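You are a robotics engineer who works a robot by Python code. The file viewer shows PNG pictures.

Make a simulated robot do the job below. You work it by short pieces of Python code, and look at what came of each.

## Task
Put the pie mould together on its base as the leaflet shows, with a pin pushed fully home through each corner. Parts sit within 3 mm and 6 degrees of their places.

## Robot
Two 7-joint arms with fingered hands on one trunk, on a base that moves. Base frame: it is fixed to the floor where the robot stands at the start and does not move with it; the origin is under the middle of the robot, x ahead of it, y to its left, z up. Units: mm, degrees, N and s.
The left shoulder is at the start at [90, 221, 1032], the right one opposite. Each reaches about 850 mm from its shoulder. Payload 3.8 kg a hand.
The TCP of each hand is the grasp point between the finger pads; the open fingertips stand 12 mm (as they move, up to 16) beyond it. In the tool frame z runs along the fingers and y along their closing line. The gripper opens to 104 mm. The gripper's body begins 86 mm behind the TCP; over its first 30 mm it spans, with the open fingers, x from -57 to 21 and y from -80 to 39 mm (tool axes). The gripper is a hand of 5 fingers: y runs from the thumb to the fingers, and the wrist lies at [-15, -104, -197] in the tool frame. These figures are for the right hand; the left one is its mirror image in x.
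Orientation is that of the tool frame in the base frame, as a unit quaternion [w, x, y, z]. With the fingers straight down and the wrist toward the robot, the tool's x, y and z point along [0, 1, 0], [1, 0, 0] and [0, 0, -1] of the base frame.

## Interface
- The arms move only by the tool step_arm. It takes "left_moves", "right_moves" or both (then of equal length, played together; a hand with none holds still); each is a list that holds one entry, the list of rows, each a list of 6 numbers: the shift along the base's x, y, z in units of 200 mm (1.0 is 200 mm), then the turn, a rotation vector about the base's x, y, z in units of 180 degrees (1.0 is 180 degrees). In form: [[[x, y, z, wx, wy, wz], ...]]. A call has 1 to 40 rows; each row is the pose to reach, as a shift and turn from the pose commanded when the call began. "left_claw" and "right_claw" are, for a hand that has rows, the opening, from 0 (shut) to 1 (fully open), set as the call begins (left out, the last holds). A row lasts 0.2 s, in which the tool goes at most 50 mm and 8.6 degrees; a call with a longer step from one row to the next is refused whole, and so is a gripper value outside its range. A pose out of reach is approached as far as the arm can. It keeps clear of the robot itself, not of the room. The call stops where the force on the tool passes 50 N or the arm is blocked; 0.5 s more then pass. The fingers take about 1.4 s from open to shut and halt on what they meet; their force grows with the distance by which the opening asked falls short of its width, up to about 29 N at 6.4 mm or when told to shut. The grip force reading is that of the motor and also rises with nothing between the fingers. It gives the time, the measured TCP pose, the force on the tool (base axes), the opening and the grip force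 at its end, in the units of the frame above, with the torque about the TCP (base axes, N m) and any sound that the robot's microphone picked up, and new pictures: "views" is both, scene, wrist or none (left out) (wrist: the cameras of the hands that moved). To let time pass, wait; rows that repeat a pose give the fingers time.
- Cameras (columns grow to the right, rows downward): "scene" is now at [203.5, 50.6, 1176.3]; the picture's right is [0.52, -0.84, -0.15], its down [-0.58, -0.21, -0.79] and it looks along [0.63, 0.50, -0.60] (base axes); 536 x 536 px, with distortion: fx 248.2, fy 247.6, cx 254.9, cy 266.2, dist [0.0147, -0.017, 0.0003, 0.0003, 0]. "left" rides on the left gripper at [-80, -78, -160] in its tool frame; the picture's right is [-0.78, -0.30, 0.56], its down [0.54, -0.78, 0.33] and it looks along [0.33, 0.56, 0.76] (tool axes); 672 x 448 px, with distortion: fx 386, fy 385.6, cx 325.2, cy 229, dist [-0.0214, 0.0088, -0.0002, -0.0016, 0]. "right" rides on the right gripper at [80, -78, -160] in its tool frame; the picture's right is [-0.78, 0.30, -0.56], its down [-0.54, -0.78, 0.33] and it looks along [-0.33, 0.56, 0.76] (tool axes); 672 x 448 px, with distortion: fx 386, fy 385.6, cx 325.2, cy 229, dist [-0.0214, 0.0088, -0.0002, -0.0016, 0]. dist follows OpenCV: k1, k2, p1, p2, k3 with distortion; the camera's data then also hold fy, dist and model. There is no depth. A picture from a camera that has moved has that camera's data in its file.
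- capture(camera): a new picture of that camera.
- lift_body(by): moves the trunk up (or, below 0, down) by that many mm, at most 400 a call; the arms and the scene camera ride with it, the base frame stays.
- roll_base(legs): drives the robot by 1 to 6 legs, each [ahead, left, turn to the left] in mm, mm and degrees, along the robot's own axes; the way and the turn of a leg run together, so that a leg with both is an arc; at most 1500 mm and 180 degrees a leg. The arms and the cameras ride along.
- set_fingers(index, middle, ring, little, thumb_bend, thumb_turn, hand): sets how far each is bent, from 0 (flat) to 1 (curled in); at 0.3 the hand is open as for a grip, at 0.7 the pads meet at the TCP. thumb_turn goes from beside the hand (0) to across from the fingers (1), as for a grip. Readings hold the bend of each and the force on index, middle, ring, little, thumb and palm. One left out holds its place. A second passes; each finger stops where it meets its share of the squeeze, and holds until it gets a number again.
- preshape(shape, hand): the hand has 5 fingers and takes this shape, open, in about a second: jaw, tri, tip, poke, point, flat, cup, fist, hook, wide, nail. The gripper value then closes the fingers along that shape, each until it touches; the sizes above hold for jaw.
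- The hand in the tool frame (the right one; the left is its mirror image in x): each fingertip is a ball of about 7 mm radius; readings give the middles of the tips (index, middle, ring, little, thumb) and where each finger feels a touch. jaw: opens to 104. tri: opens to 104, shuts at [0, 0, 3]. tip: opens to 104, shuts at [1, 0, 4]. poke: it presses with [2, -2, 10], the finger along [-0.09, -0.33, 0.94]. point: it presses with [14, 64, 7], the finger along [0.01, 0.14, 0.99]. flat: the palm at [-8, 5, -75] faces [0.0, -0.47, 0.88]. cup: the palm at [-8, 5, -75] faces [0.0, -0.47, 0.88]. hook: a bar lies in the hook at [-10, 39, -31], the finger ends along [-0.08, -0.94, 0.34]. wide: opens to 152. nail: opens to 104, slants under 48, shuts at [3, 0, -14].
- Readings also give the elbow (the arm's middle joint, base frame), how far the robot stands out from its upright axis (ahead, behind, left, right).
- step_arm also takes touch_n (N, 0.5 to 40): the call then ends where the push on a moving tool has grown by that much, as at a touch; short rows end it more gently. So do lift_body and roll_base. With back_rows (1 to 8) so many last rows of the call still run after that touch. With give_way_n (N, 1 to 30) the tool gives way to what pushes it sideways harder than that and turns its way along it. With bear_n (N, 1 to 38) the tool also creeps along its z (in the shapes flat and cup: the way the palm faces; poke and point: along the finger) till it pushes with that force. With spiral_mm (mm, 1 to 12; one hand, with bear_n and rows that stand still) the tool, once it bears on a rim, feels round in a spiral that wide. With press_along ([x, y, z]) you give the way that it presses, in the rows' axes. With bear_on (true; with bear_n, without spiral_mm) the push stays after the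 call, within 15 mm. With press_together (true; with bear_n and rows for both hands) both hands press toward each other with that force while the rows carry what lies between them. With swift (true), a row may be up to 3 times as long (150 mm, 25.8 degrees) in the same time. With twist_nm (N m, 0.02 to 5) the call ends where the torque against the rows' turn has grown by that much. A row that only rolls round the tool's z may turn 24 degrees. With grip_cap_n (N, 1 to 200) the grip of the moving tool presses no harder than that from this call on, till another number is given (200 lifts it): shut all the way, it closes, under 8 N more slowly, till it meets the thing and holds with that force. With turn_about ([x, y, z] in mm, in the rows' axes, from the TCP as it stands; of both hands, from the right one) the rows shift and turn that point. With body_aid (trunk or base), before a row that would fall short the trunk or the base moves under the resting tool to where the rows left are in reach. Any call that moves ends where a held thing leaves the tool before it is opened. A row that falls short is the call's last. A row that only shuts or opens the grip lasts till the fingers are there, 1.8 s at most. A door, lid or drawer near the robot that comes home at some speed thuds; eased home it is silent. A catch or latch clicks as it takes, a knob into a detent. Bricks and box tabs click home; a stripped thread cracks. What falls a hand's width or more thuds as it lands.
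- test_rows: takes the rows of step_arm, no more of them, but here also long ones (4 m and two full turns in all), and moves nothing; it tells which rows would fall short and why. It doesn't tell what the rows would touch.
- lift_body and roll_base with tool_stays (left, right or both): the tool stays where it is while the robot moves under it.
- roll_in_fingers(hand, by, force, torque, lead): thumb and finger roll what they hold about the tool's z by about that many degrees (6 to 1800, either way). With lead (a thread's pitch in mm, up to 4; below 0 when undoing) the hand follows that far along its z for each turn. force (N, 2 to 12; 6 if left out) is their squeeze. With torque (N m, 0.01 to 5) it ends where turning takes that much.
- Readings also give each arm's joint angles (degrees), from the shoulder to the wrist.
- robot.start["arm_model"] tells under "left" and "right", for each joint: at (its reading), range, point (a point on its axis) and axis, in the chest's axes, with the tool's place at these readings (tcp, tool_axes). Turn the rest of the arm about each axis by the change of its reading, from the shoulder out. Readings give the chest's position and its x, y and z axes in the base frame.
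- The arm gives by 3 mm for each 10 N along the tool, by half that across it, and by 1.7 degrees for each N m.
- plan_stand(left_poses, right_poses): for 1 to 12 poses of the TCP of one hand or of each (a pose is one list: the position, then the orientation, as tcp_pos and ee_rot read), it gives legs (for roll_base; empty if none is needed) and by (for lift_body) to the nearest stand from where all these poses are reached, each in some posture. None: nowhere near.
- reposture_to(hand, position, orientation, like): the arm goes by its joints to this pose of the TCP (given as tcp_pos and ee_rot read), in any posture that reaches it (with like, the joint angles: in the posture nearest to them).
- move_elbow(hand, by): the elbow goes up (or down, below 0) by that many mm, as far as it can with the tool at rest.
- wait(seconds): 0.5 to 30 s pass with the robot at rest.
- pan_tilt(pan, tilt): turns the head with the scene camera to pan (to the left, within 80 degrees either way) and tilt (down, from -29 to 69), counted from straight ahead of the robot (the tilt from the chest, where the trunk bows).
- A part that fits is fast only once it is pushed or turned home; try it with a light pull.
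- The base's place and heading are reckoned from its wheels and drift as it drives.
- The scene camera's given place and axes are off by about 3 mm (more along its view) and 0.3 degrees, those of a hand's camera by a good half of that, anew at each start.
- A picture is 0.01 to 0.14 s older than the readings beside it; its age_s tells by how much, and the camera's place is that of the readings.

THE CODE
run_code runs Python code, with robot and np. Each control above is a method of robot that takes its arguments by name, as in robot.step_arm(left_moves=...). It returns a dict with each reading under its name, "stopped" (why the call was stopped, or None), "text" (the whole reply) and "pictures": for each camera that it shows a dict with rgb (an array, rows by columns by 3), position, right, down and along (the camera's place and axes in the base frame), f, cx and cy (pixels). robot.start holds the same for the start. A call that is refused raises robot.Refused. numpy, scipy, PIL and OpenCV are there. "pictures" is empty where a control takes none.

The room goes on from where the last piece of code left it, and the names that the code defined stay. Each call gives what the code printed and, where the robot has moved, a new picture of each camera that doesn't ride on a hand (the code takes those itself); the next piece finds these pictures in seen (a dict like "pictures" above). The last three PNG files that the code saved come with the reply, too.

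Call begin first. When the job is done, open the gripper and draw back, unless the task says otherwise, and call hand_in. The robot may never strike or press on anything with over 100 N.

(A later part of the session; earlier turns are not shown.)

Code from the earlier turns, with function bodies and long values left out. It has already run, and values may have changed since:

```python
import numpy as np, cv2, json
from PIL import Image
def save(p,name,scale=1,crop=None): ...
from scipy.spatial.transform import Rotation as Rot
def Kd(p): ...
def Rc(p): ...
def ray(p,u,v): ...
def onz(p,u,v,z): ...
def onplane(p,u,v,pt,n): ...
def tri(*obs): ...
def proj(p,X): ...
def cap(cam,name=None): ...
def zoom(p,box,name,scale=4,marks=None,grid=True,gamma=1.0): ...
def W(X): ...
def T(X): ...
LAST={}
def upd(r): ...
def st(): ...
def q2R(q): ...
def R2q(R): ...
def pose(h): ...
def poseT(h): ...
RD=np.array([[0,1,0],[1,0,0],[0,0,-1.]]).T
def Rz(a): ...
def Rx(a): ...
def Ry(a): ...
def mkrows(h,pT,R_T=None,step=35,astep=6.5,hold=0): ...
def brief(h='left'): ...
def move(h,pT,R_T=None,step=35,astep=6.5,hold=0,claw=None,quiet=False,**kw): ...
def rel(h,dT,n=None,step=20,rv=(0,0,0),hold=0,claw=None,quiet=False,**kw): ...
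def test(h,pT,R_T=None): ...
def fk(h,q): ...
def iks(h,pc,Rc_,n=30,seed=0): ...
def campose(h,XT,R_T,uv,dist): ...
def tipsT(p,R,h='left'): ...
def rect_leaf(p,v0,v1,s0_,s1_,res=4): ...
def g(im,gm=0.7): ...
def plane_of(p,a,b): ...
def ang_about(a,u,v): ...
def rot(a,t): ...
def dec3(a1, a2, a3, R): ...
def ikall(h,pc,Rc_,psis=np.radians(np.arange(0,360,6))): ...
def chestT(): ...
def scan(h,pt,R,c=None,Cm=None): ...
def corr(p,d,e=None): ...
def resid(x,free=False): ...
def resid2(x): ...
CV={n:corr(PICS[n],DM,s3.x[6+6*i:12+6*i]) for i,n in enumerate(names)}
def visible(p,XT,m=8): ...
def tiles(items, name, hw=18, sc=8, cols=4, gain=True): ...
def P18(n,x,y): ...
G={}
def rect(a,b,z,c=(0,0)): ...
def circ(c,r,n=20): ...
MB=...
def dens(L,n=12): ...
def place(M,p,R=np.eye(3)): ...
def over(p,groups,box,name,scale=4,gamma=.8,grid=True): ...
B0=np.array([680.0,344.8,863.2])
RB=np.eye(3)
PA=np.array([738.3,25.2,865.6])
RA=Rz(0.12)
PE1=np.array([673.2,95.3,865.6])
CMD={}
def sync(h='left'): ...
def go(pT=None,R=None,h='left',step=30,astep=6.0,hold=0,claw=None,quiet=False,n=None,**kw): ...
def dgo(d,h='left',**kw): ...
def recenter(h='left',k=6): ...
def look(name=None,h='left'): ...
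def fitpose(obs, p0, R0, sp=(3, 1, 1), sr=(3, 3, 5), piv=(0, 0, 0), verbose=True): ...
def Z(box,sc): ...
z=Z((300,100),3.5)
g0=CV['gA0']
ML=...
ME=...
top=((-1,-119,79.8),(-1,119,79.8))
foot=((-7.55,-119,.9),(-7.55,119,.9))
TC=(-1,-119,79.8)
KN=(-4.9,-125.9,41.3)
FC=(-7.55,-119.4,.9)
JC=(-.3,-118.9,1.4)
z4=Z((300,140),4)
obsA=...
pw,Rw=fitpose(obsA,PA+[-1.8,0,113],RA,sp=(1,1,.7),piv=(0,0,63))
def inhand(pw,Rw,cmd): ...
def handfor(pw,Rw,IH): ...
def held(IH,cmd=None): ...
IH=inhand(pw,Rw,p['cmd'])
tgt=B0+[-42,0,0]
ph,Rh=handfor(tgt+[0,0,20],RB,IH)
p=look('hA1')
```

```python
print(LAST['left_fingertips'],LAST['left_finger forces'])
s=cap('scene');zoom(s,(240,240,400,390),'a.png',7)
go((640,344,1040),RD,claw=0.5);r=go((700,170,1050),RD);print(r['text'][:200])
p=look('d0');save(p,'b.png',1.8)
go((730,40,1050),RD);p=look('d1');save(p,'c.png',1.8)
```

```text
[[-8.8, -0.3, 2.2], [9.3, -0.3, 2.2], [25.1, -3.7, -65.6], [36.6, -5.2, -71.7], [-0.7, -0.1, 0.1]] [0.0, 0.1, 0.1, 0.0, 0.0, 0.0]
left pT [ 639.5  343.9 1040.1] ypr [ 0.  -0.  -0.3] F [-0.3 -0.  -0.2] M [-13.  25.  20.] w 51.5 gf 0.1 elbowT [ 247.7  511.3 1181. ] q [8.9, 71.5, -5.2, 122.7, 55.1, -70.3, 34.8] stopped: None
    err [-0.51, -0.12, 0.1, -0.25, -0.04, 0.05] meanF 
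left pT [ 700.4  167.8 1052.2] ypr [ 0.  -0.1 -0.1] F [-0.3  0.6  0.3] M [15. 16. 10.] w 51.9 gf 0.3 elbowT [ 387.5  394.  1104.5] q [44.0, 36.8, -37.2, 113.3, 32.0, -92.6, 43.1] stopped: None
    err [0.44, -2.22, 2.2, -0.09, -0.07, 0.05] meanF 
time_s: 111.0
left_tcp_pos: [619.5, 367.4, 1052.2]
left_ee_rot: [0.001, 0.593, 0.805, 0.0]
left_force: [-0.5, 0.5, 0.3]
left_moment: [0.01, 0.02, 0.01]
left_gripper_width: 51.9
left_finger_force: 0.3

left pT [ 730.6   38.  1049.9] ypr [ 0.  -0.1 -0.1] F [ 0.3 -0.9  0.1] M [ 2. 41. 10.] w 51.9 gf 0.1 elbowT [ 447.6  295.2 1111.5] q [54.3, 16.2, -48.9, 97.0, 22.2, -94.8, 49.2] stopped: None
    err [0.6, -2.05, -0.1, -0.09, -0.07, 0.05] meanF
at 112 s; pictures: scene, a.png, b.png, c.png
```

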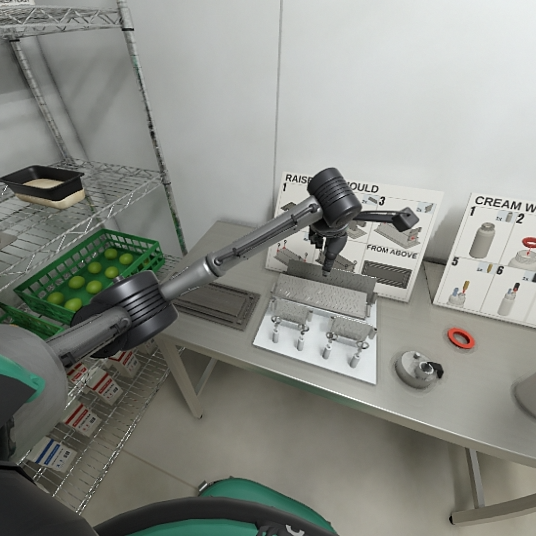

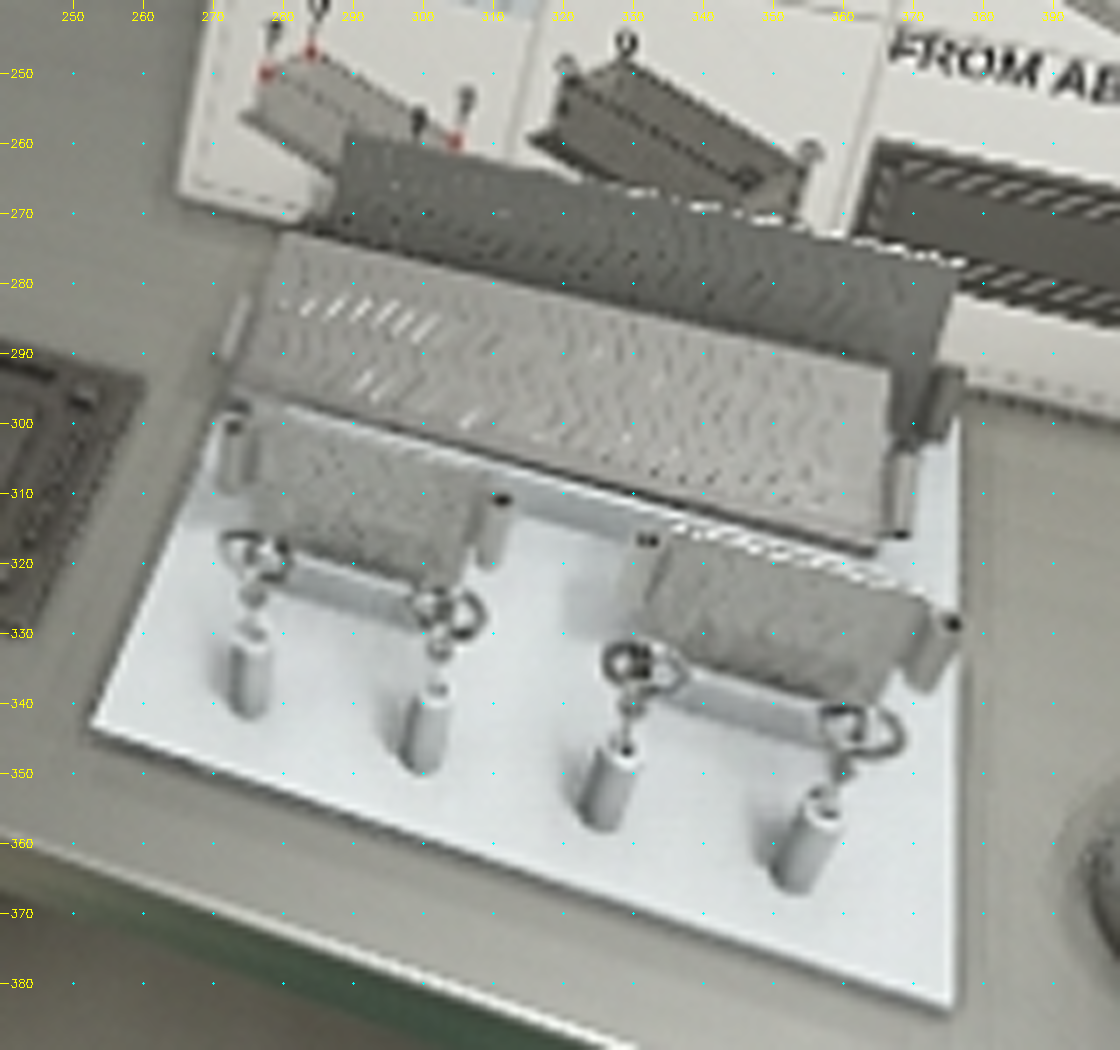

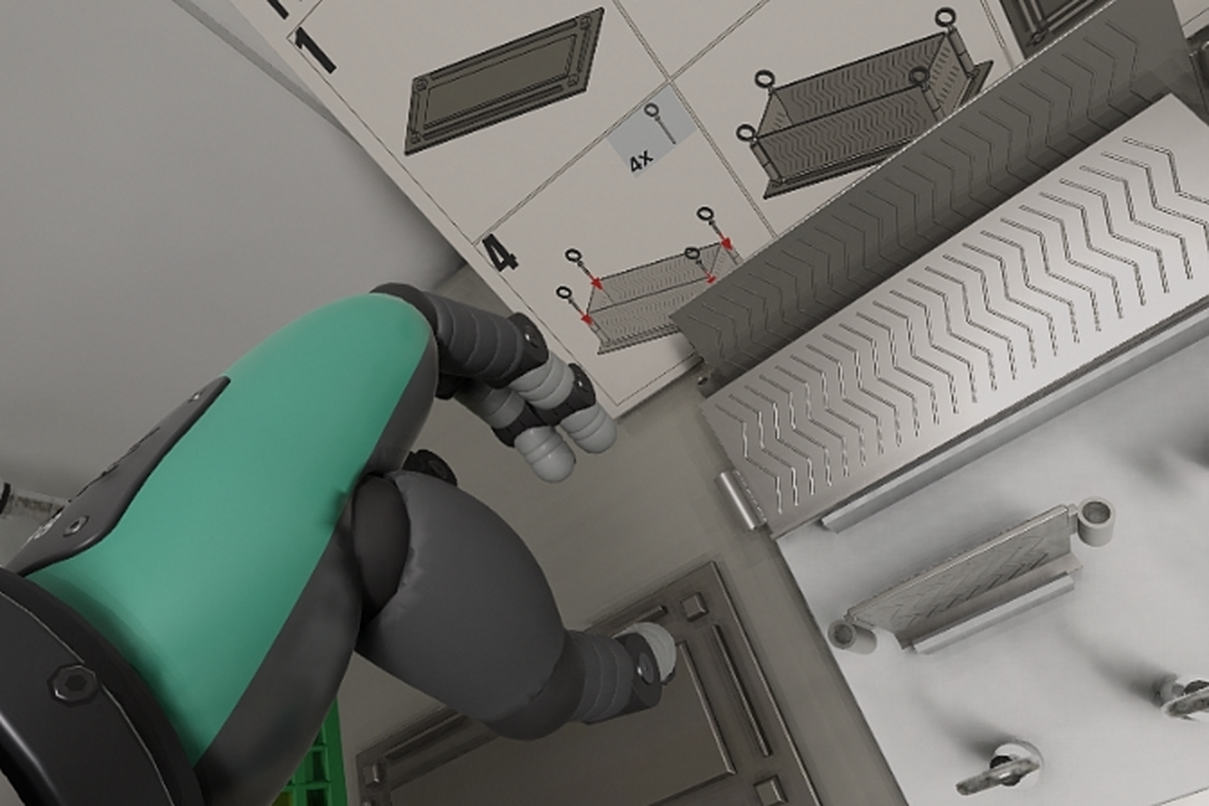

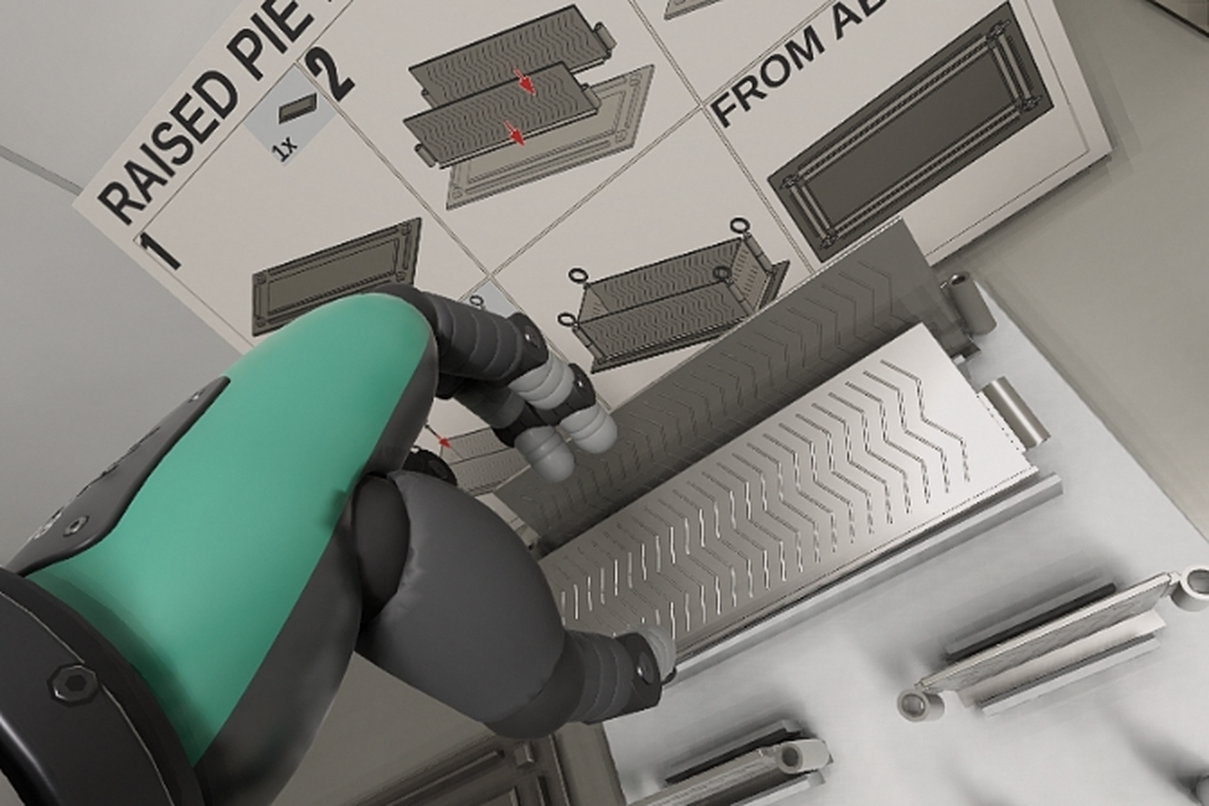

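```python
go((760,200,1050),Rz(-40)@RD)
go((800,310,990),Rz(-90)@RD);p=look('d2');save(p,'a.png',1.8)
go((740,310,960),Rz(-90)@Ry(-15)@RD);p=look('d3');save(p,'b.png',1.8)
zoom(p,(330,20,600,260),'c.png',5)
```

```text
left pT [ 760.4  201.8 1051.2] ypr [-40.3  -0.3   0.1] F [-0.1  0.6  0.3] M [-12. -38. -40.] w 51.9 gf 0.0 elbowT [ 404.9  400.1 1134.7] q [51.0, 37.7, -33.5, 89.0, 62.8, -77.1, -12.0] stopped: None
    err [0.37, 1.78, 1.2, -0.16, -0.28, -0.3] meanF 
!! resync None [ -4.7 -11.1   7.7   0.    0.2   4.9]
left pT [795.3 298.9 997.7] ypr [-85.1   0.   -0.2] F [ 0.2  0.4 -0.1] M [ 16. -15.  10.] w 51.9 gf 0.1 elbowT [ 486.1  319.2 1226.5] q [78.3, 20.3, -37.4, 14.1, 77.8, -92.4, -96.5] stopped: None
    err [-4.75, -11.1, 7.7, 0.03, 0.23, 4.95] meanF 
left pT [741.5 310.2 957.6] ypr [-90.  -14.8   0.5] F [ 0.1  0.6 -0.3] M [-44.  -7.  10.] w 51.9 gf 0.1 elbowT [ 436.9  375.2 1157.3] q [59.2, 30.9, -26.5, 34.1, 89.7, -98.1, -99.5] stopped: None
    err [1.49, 0.21, -2.4, 0.15, -0.53, 0.16] meanF
at 117 s; pictures: scene, a.png, b.png, c.png
```

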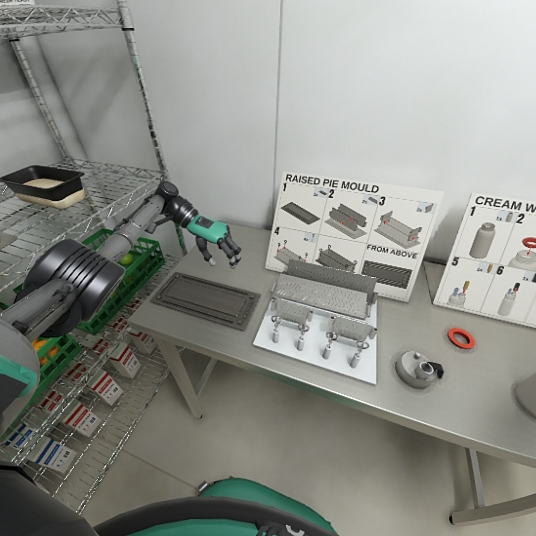

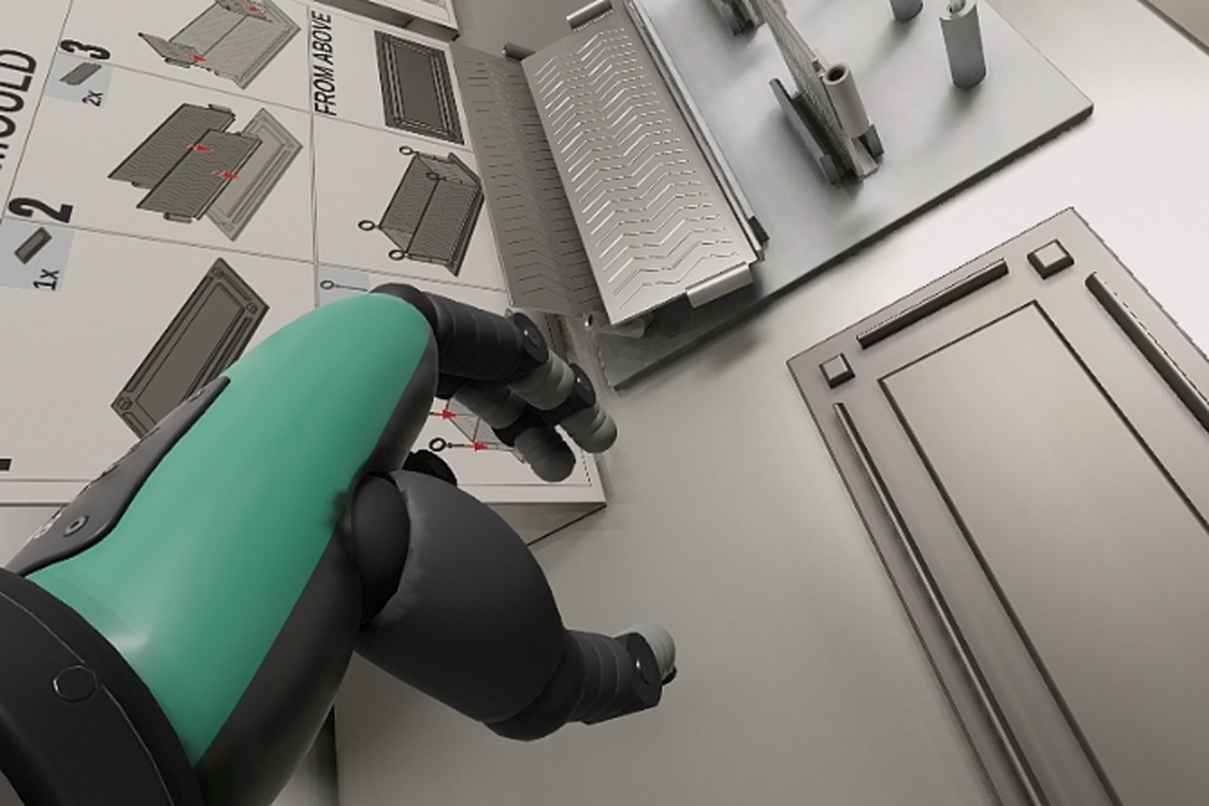

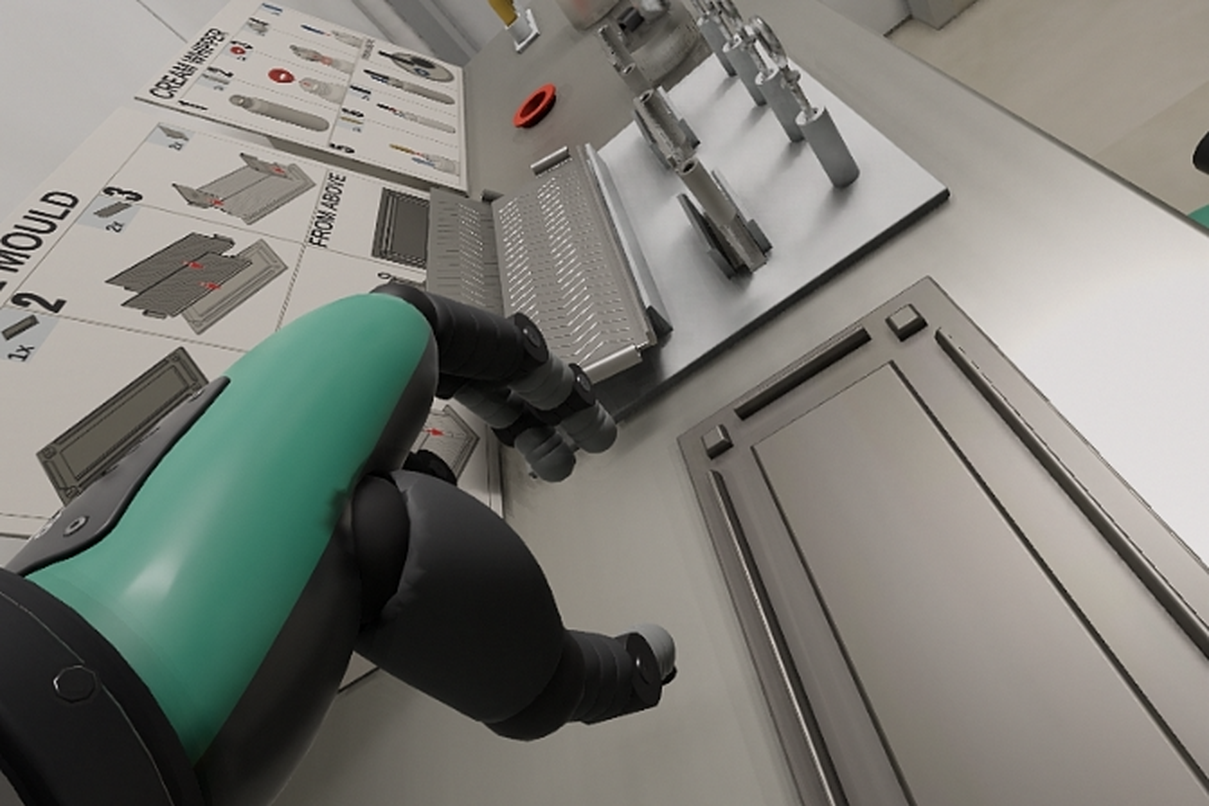

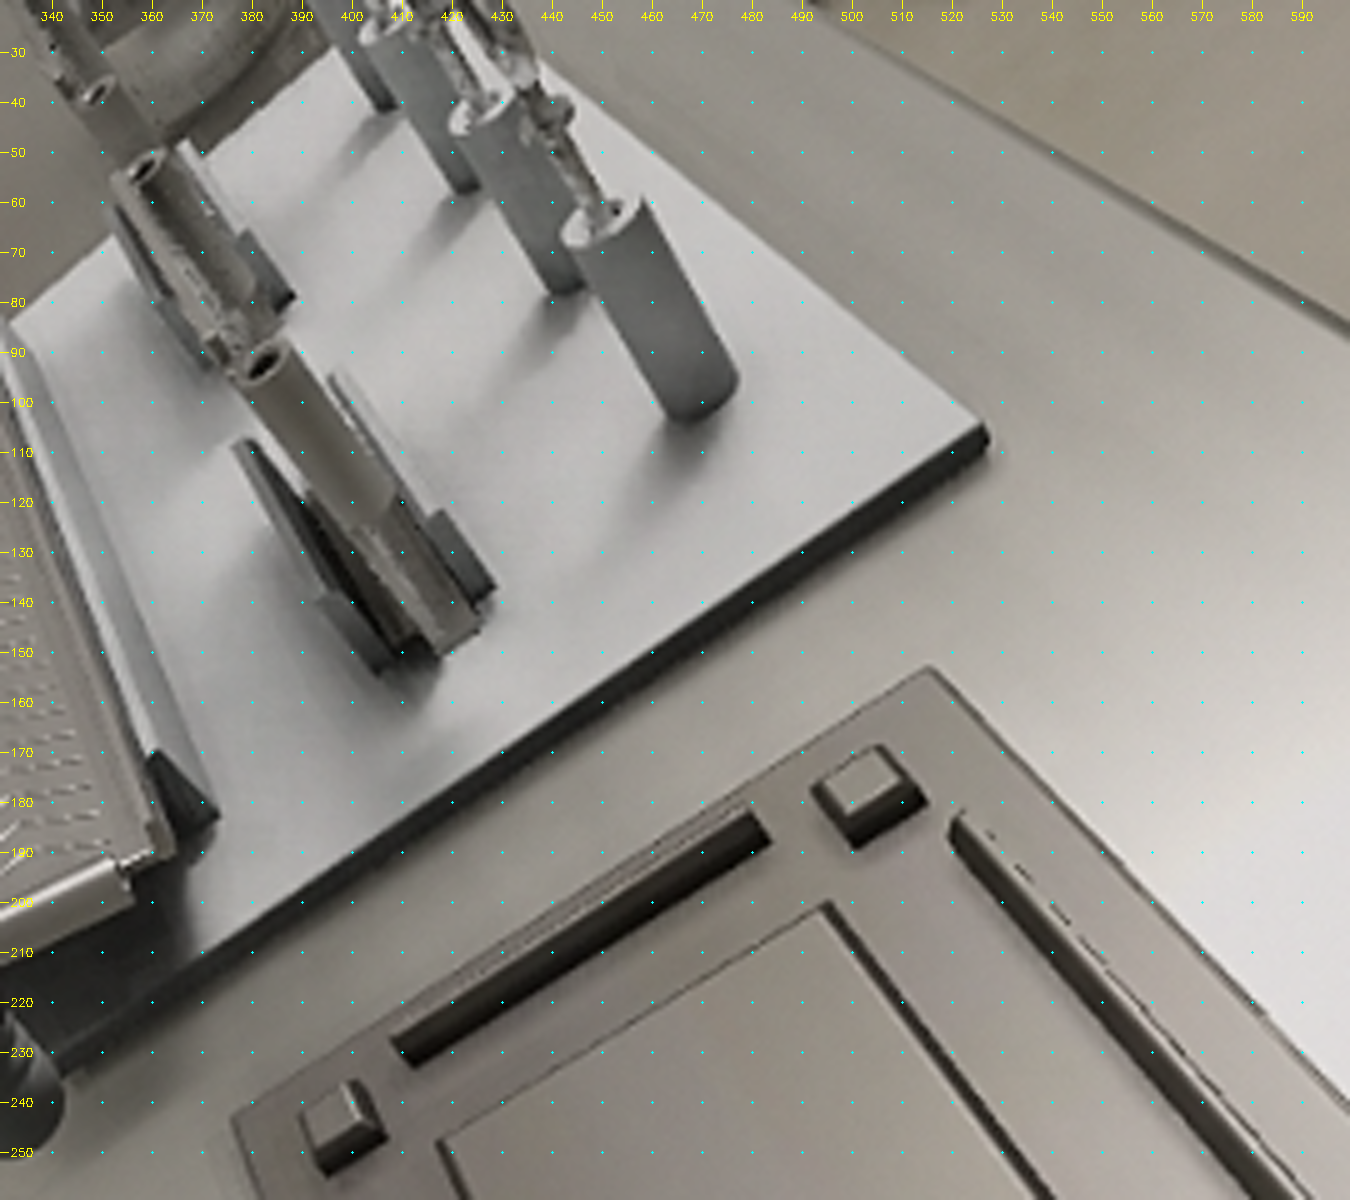

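```python
for n in ['d2','d3']: CV[n]=CV[n]['raw'] if 'raw' in CV[n] else CV[n]
for k,o in {'A topL':[('d0',698,405),('d2',611,324)],'A topR':[('d0',1172,93),('d1',922,322),('d2',521,60),('d3',491,204)],'A footL':[('d0',772,536),('d2',758,259),('d3',656,342)],
 'B topL':[('d0',670,315),('d2',510,306)],'B topR':[('d1',901,218),('d2',451,43),('d3',431,186)],'B knR':[('d1',959,278),('d2',507,47)],'railL top':[('d0',822,521),('d2',755,218),('d3',649,306)],'rackFL':[('d2',1093,104),('d3',948,189)]}.items():
    X,e=tri(*[P18(*a) for a in o]);G[k]=T(X);print(k,T(X),e)
zoom(CV['d2'],(270,0,450,230),'a.png',6,gamma=.8)
zoom(CV['d1'],(470,100,620,300),'b.png',6,gamma=.8)
```

```text
A topL [804.1 161.5 907.1] [0.1 0.1]
A topR [807.2 -76.  906.3] [0.9 0.6 1.3 1.4]
A footL [729.9 161.6 888.9] [1.1 1.  1.7]
B topL [837.6 146.  939.9] [0.3 0.3]
B topR [836.7 -91.2 940.8] [0.3 1.5 1.3]
B knR [813.6 -98.9 908.5] [1.4 1.4]
railL top [724.2 138.  890.5] [1.2 1.7 0.6]
rackFL [584.8 165.7 866.7] [0.6 0.6]
at 117 s; pictures: a.png, b.png
```

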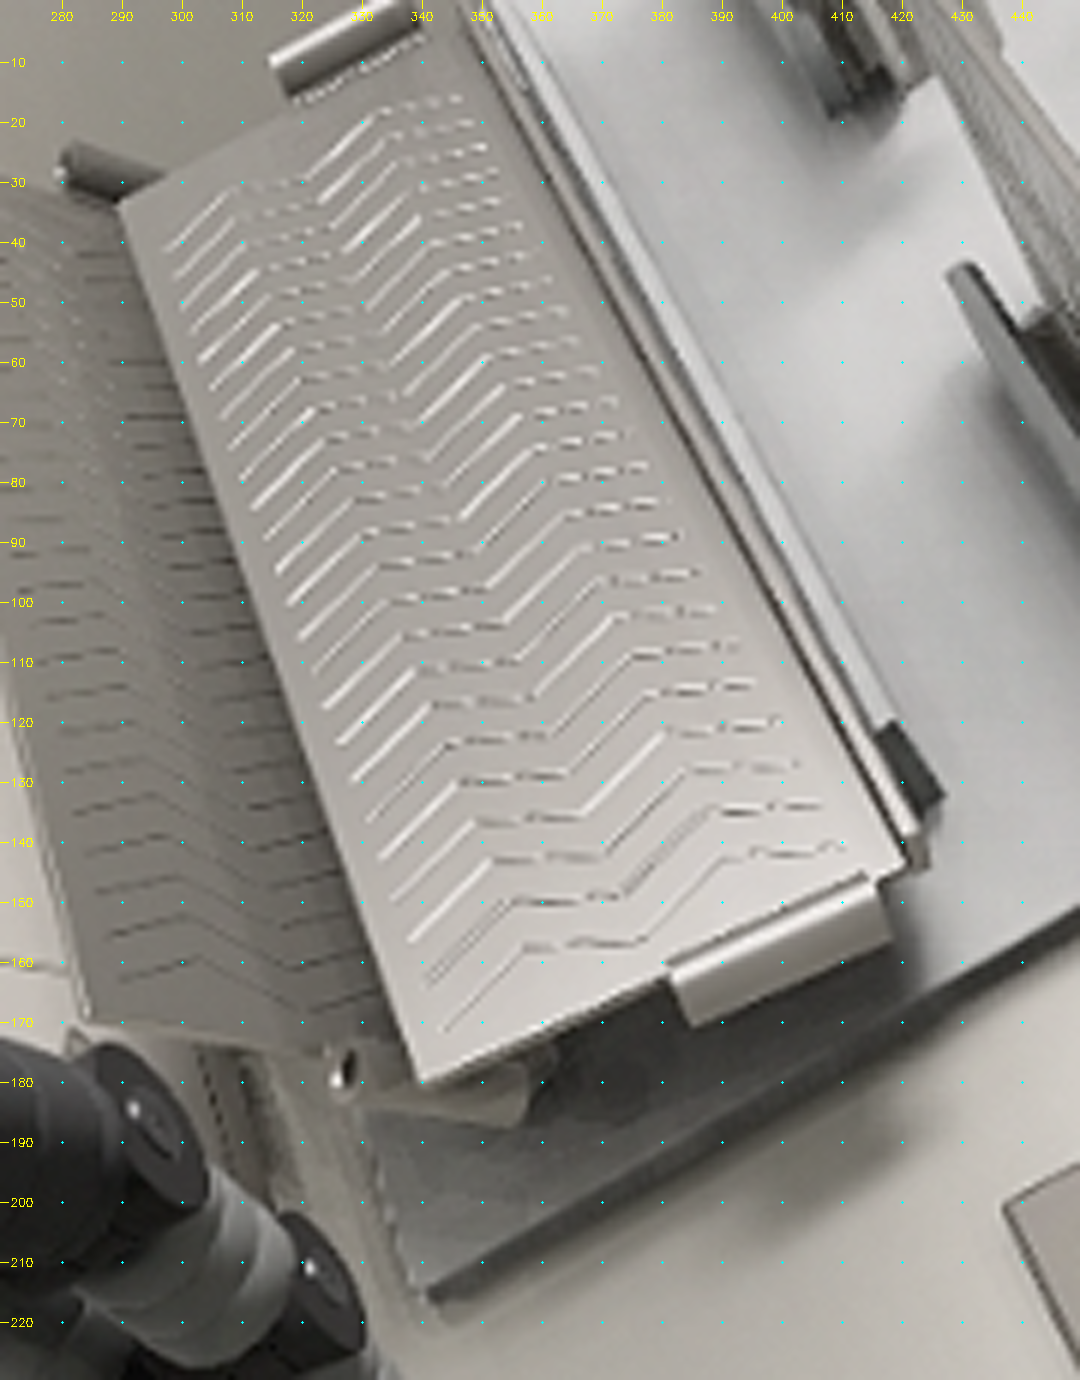

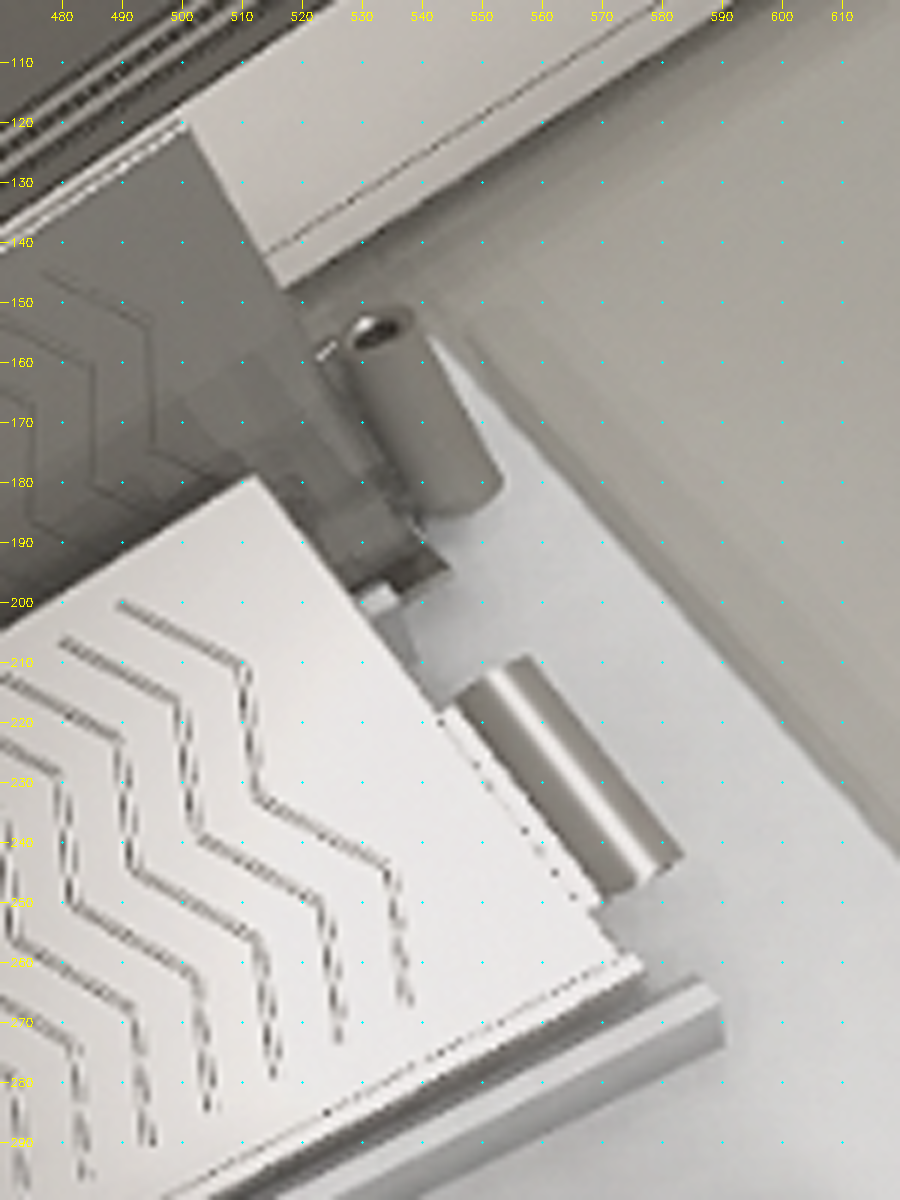

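```python
go((740,250,1030),Rz(-45)@RD,quiet=True)
go((673.3,95.3,1010),RD)
upd(robot.preshape(shape='jaw',hand='left'))
go(claw=0.25,hold=5);go((673.3,92,985));go((673.3,92,965));recenter(k=4)
go((673.3,92,920),step=8,touch_n=4)
p=look('t0');over(p,[place(ME,PE1)],(250,150,520,448),'a.png',3.5)
def fing(): print('   tips',LAST['left_fingertips'],'F',LAST['left_finger forces'],'w',LAST['left_gripper_width'],'bend',LAST['left_bend'])
```

```text
left pT [ 674.2   94.7 1008. ] ypr [-0.2  0.1 -0.1] F [ 0.4 -0.3 -0.1] M [ 20. -38.  10.] w 51.9 gf 0.1 elbowT [ 389.7  352.6 1076.2] q [40.3, 27.9, -44.7, 114.1, 20.6, -94.2, 49.3] stopped: None
    err [0.94, -0.65, -2.0, -0.07, 0.09, -0.21] meanF 
left pT [ 674.4   94.6 1008.1] ypr [-0.4 -0.   0.2] F [-1.2 -0.2 -0.2] M [-15. -16. -50.] w 26.0 gf 0.1 elbowT [ 388.7  352.2 1074.8] q [40.3, 27.9, -44.6, 114.1, 20.7, -94.1, 49.1] stopped: None
    err [1.13, -0.71, -1.9, 0.16, -0.02, -0.37] meanF [ 0.   0.  -0.2]
left pT [674.2  91.4 982.9] ypr [-0.4 -0.   0.2] F [ 0.1 -0.4 -0.4] M [ -3. -10.  10.] w 26.0 gf 0.2 elbowT [ 381.6  353.2 1066.5] q [38.2, 27.9, -46.1, 112.6, 18.5, -90.9, 49.8] stopped: None
    err [0.89, -0.57, -2.1, 0.16, -0.02, -0.37] meanF 
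left pT [674.4  91.4 963.5] ypr [-0.4  0.1  0.2] F [-0.  -0.1  0.1] M [ 28.  23. -50.] w 26.0 gf 0.0 elbowT [ 374.9  352.1 1065.9] q [36.3, 28.2, -47.0, 111.2, 16.9, -88.1, 50.2] stopped: None
    err [1.08, -0.63, -1.5, 0.18, 0.14, -0.37] meanF 
recenter [1.01, -0.64, -1.88, 0.11, 0.04, -0.33]
left pT [672.3  94.1 919.3] ypr [-0.4 -0.   0.2] F [-0.3  0.4 -0.5] M [-41.   2. -10.] w 26.0 gf 0.0 elbowT [ 363.5  355.6 1056.3] q [33.4, 29.1, -49.6, 108.4, 14.1, -82.1, 52.0] stopped: None
    err [-1.01, 2.11, -0.7, 0.05, -0.07, -0.04] meanF
at 129 s; pictures: scene, a.png
```

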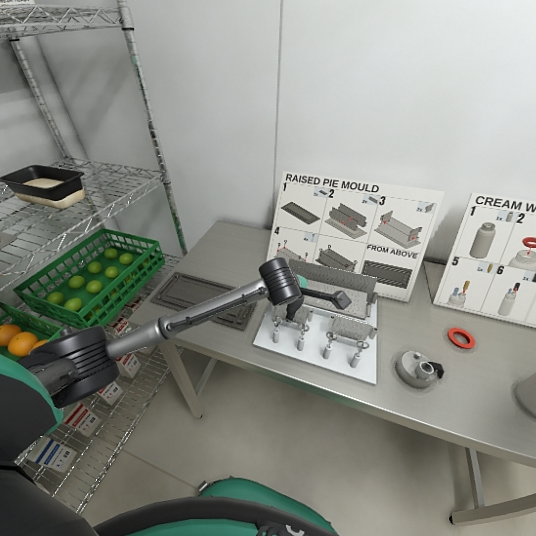

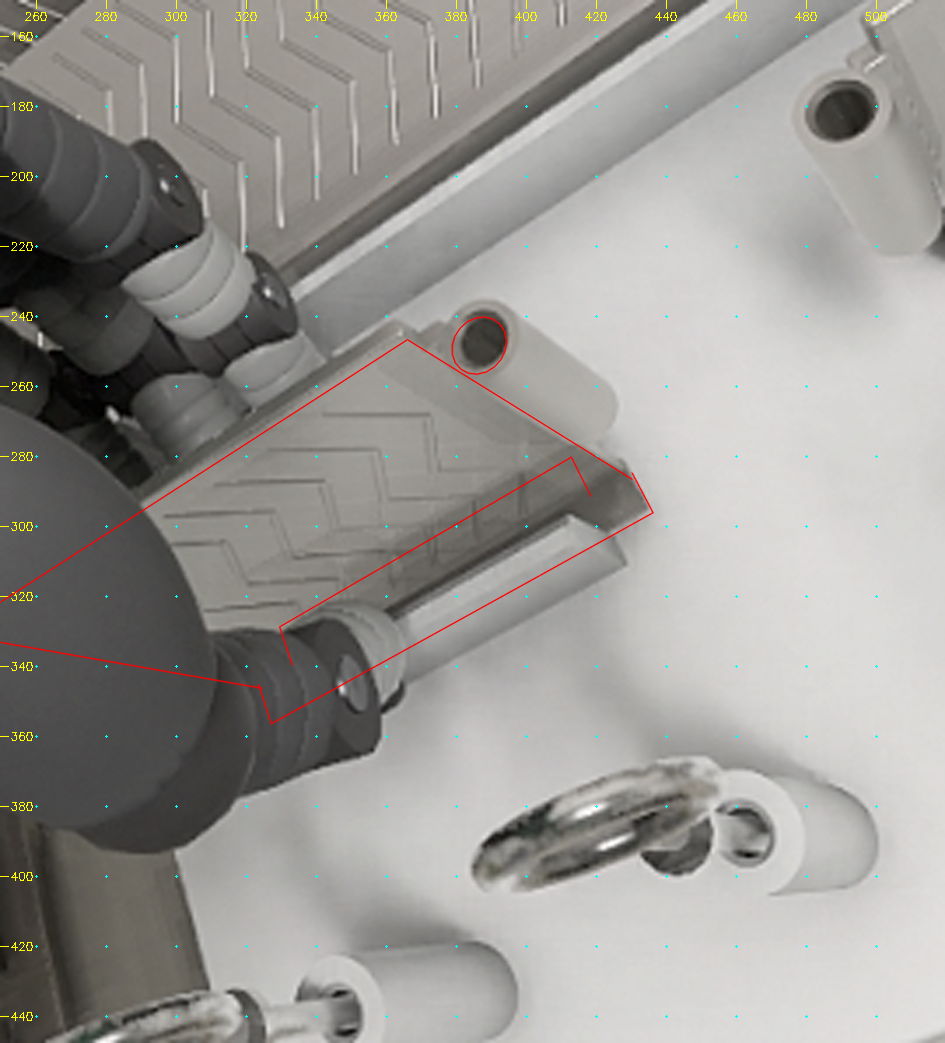

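```python
go((673.8,92,920),quiet=True)
go(claw=0.0,hold=6,grip_cap_n=8);fing();a0=look('t1')
dgo((0,0,5),step=2.5,hold=2);fing();a1=look('t2')
r=upd(robot.wait(seconds=6));fing();print(T(r['left_mean force']));a2=look('t3')
def strip(ps,box,name,sc=3):
    ims=[]
    for p in ps: zoom(p,box,'tmp.png',sc,gamma=.8);ims.append(np.array(Image.open('tmp.png')))
    import os;os.remove('tmp.png');Image.fromarray(np.hstack(ims)).save(name)
strip([a0,a1,a2],(290,220,450,360),'a.png',3.3)
```

```text
left pT [672.5  94.  919.6] ypr [-0.5  0.   0. ] F [0.5 1.2 0.6] M [  6.  19. -30.] w 0.0 gf 7.7 elbowT [ 363.5  355.6 1056.3] q [33.4, 29.1, -49.6, 108.4, 14.2, -82.0, 51.9] stopped: None
    err [-1.34, 1.95, -0.4, -0.11, -0.04, -0.13] meanF [-0.   0.2  0.4]
   tips [[-7.3, 5.4, 4.9], [11.3, 5.7, 3.5], [26.5, 5.4, 0.2], [42.9, 1.4, -11.5], [-0.4, -8.6, 3.1]] F [6.9, 0.4, 0.9, 1.7, 10.1, 0.0] w 0.0 bend [0.67, 0.7, 0.71, 0.71, 0.7, 1.0]
left pT [674.   92.4 924.9] ypr [-0.5  0.1  0.2] F [-0.3 -0.2 -1. ] M [  5.  51. -80.] w 0.0 gf 8.3 elbowT [ 365.   356.3 1056.9] q [33.8, 29.0, -49.2, 108.7, 14.6, -82.8, 51.6] stopped: None
    err [0.17, 0.43, -0.1, 0.08, 0.09, -0.13] meanF [-0.1  0.1 -1.3]
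   tips [[-7.3, 5.4, 4.9], [11.3, 5.7, 3.5], [26.5, 5.4, 0.2], [42.9, 1.4, -11.5], [-0.4, -8.6, 3.1]] F [6.2, 0.3, 0.9, 2.0, 10.0, 0.0] w 0.0 bend [0.67, 0.7, 0.71, 0.71, 0.7, 1.0]
   tips [[-7.3, 5.4, 4.9], [11.3, 5.7, 3.5], [26.5, 5.4, 0.2], [43.7, 3.0, -11.8], [-0.4, -8.6, 3.1]] F [6.7, 0.6, 0.7, 1.5, 9.6, 0.1] w 0.0 bend [0.67, 0.7, 0.71, 0.71, 0.7, 1.0]
[-0.3  0.1 -0.7]
at 139 s; pictures: scene, a.png
```

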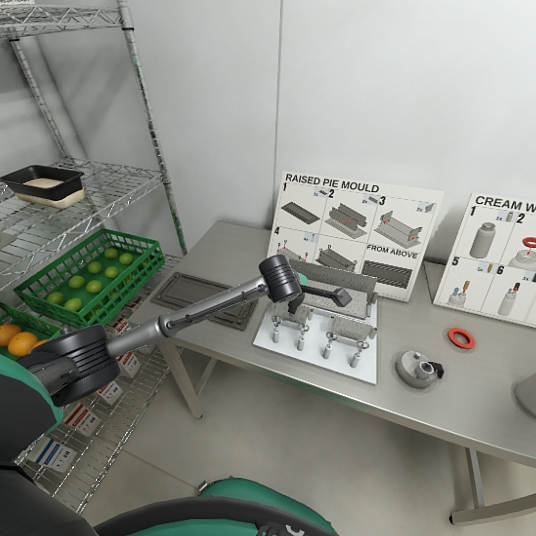

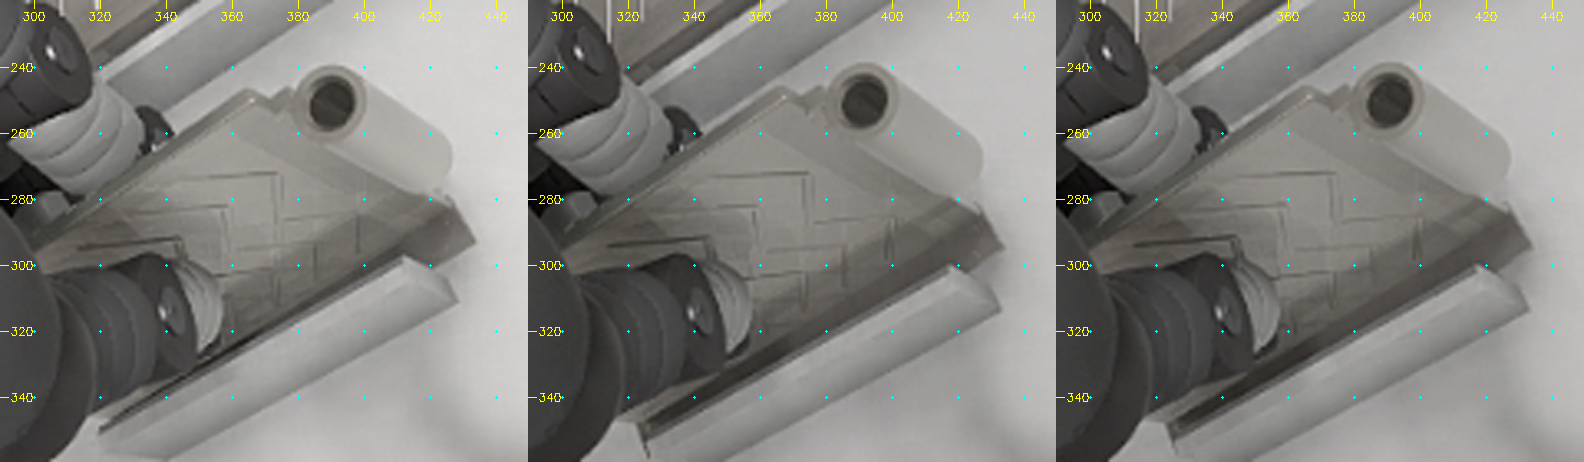

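```python
dgo((0,0,12),step=6);r=upd(robot.wait(seconds=4));fing();a3=look('t4')
dgo((0.6,0,-16.5),step=4,touch_n=3);
go(claw=0.2,hold=5);a4=look('t5');strip([a2,a3,a4],(290,220,450,360),'a.png',3.3)
go((673.8,92,1020),step=15)
P=[('B22',(828,24,921),Ry(22)),('B12',(815,24,924),Ry(12)),('Bup',(825,24,990),Ry(8)),('A',(800,40,895),Ry(0)),('farwall',(722,345,920),Rz(-180)),('farwall hi',(722,345,1020),Rz(-180)),('nearwall',(638,345,920),Rz(0)),('nearwallhi',(638,345,1000),Rz(0))]
for du,dz in [(80,0),(90,40),(100,70)]:
    c=chestT()[0]+[du,0,dz]; print('du,dz',du,dz)
    for nm,pt,R in P:
        o=[a for a in scan('left',pt,R@RD,c) if a[1][5]<0 and a[1][1]<90]
        print('  ',nm,len(o),*( [round(o[0][0]),o[0][1],o[0][2]] if o else []))
```

```text
left pT [673.7  92.9 938. ] ypr [-0.4  0.2  0. ] F [ 0.4 -0.3 -0.8] M [ 24.  45. -30.] w 0.0 gf 7.9 elbowT [ 369.6  355.8 1058. ] q [34.6, 28.9, -48.5, 109.7, 15.5, -84.5, 51.2] stopped: None
    err [-0.09, 0.93, 1.0, -0.08, 0.12, -0.04] meanF 
   tips [[-7.3, 5.4, 4.9], [11.3, 5.7, 3.5], [26.5, 5.4, 0.2], [43.7, 3.0, -11.8], [-0.4, -8.6, 3.1]] F [6.2, 0.3, 0.7, 1.6, 9.2, 0.0] w 0.0 bend [0.67, 0.7, 0.71, 0.71, 0.7, 1.0]
left pT [674.1  92.6 920.5] ypr [-0.5  0.1  0.2] F [-0.1 -0.5 -1.5] M [  9.  29. -20.] w 0.0 gf 8.3 elbowT [ 363.8  352.8 1055.7] q [33.4, 28.8, -49.2, 108.2, 14.2, -82.1, 51.5] stopped: None
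    err [-0.27, 0.6, -0.0, 0.08, 0.09, -0.13] meanF 
left pT [674.3  92.8 920.6] ypr [-0.4 -0.   0.2] F [-0.5  0.1 -0.8] M [ 3. 10. 40.] w 20.8 gf 0.0 elbowT [ 363.8  352.8 1055.7] q [33.4, 28.8, -49.2, 108.2, 14.1, -82.2, 51.7] stopped: None
    err [-0.12, 0.76, 0.1, 0.05, -0.07, -0.04] meanF [-0.1  0.1  0. ]
left pT [ 674.7   92.6 1020.1] ypr [-0.4 -0.   0.2] F [-0.4  0.3 -0.1] M [-32.  -1.   0.] w 20.8 gf 0.0 elbowT [ 396.9  351.8 1080.6] q [41.8, 27.4, -44.6, 114.4, 21.5, -95.8, 49.3] stopped: None
    err [0.87, 0.64, 0.1, 0.05, -0.07, -0.04] meanF 
du,dz 80 0
   B22 27 34 [ 77.4  11.3 -89.1  59.6  66.7 -71.5  51.8] [ 571.   263.6 1199.4]
   B12 27 42 [ 75.8  18.8 -89.8  76.9  53.5 -69.8  64.7] [ 562.8  301.5 1193. ]
   Bup 27 44 [ 88.9  20.6 -97.8  82.4  60.9 -68.6  69.4] [ 571.   310.8 1253.1]
   A 27 49 [ 72.9  25.8 -95.9  90.1  34.7 -65.4  80.1] [ 547.5  335.9 1179.3]
   farwall 23 10 [  83.    40.4 -103.5   59.3  105.7 -105.1 -161.6] [ 525.   402.5 1228. ]
   farwall hi 12 10 [ 107.5   40.1 -128.    67.2  124.6 -105.1 -161.6] [ 522.5  405.5 1318.8]
   nearwall 21 14 [-23.8  38.   15.1 130.3  32.8 -68.5  14.9] [ 215.5  420.6 1057. ]
   nearwallhi 21 7 [-21.6  48.3  22.4 136.7  43.5 -77.3  22.2] [ 238.4  460.5 1091.3]
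du,dz 90 40
   B22 28 34 [ 74.1  11.  -91.1  58.9  64.8 -67.8  53.1] [ 576.1  262.  1222.1]
   B12 28 41 [ 72.5  18.4 -92.   75.9  50.3 -66.4  66.9] [ 567.8  299.4 1216. ]
   Bup 27 44 [ 82.4  21.  -95.9  82.9  54.4 -68.1  70.9] [ 576.8  312.5 1262.4]
   A 28 48 [ 63.4  25.1 -90.5  87.7  26.9 -64.9  78.4] [ 541.1  332.3 1179.7]
   farwall 26 10 [  75.6   40.   -97.6   58.   100.3 -103.3 -162. ] [ 529.4  400.7 1240.5]
   farwall hi 13 11 [ 102.1   41.9 -125.    68.9  121.  -101.9 -160.5] [ 530.8  412.2 1336.7]
   nearwall 22 17 [-26.   31.3  14.  127.2  28.8 -63.8   9.5] [ 207.8  392.7 1082. ]
   nearwallhi 21 8 [-26.   42.6  20.5 135.7  37.9 -72.5  18.6] [ 224.7  440.2 1115.9]
du,dz 100 70
   B22 27 34 [ 69.1  10.8 -88.2  58.5  59.5 -66.9  53.3] [ 577.9  261.  1229.7]
   B12 27 41 [ 66.7  18.1 -89.   75.2  44.8 -66.   66.7] [ 567.6  297.9 1220.4]
   Bup 28 44 [ 72.9  21.3 -88.4  83.3  45.7 -70.6  69.2] [ 575.5  314.1 1250.6]
   A 28 47 [ 60.7  24.3 -92.1  85.8  23.6 -62.8  80.7] [ 545.3  328.6 1197.1]
   farwall 26 11 [  90.1  -11.9  136.1   57.1 -138.9  -83.1  152.4] [ 597.3  195.3 1311.6]
   farwall hi 13 13 [  93.3   45.  -114.6   70.2  113.4 -102.5 -158.2] [ 533.4  423.  1335.2]
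   nearwall 22 19 [-27.6  25.7  13.8 124.6  26.5 -60.2   4.5] [ 204.7  368.  1102.1]
   nearwallhi 21 9 [-29.   37.7  19.2 134.6  34.1 -68.8  15.1] [ 216.   421.3 1135.2]
at 150 s; pictures: scene, a.png
```

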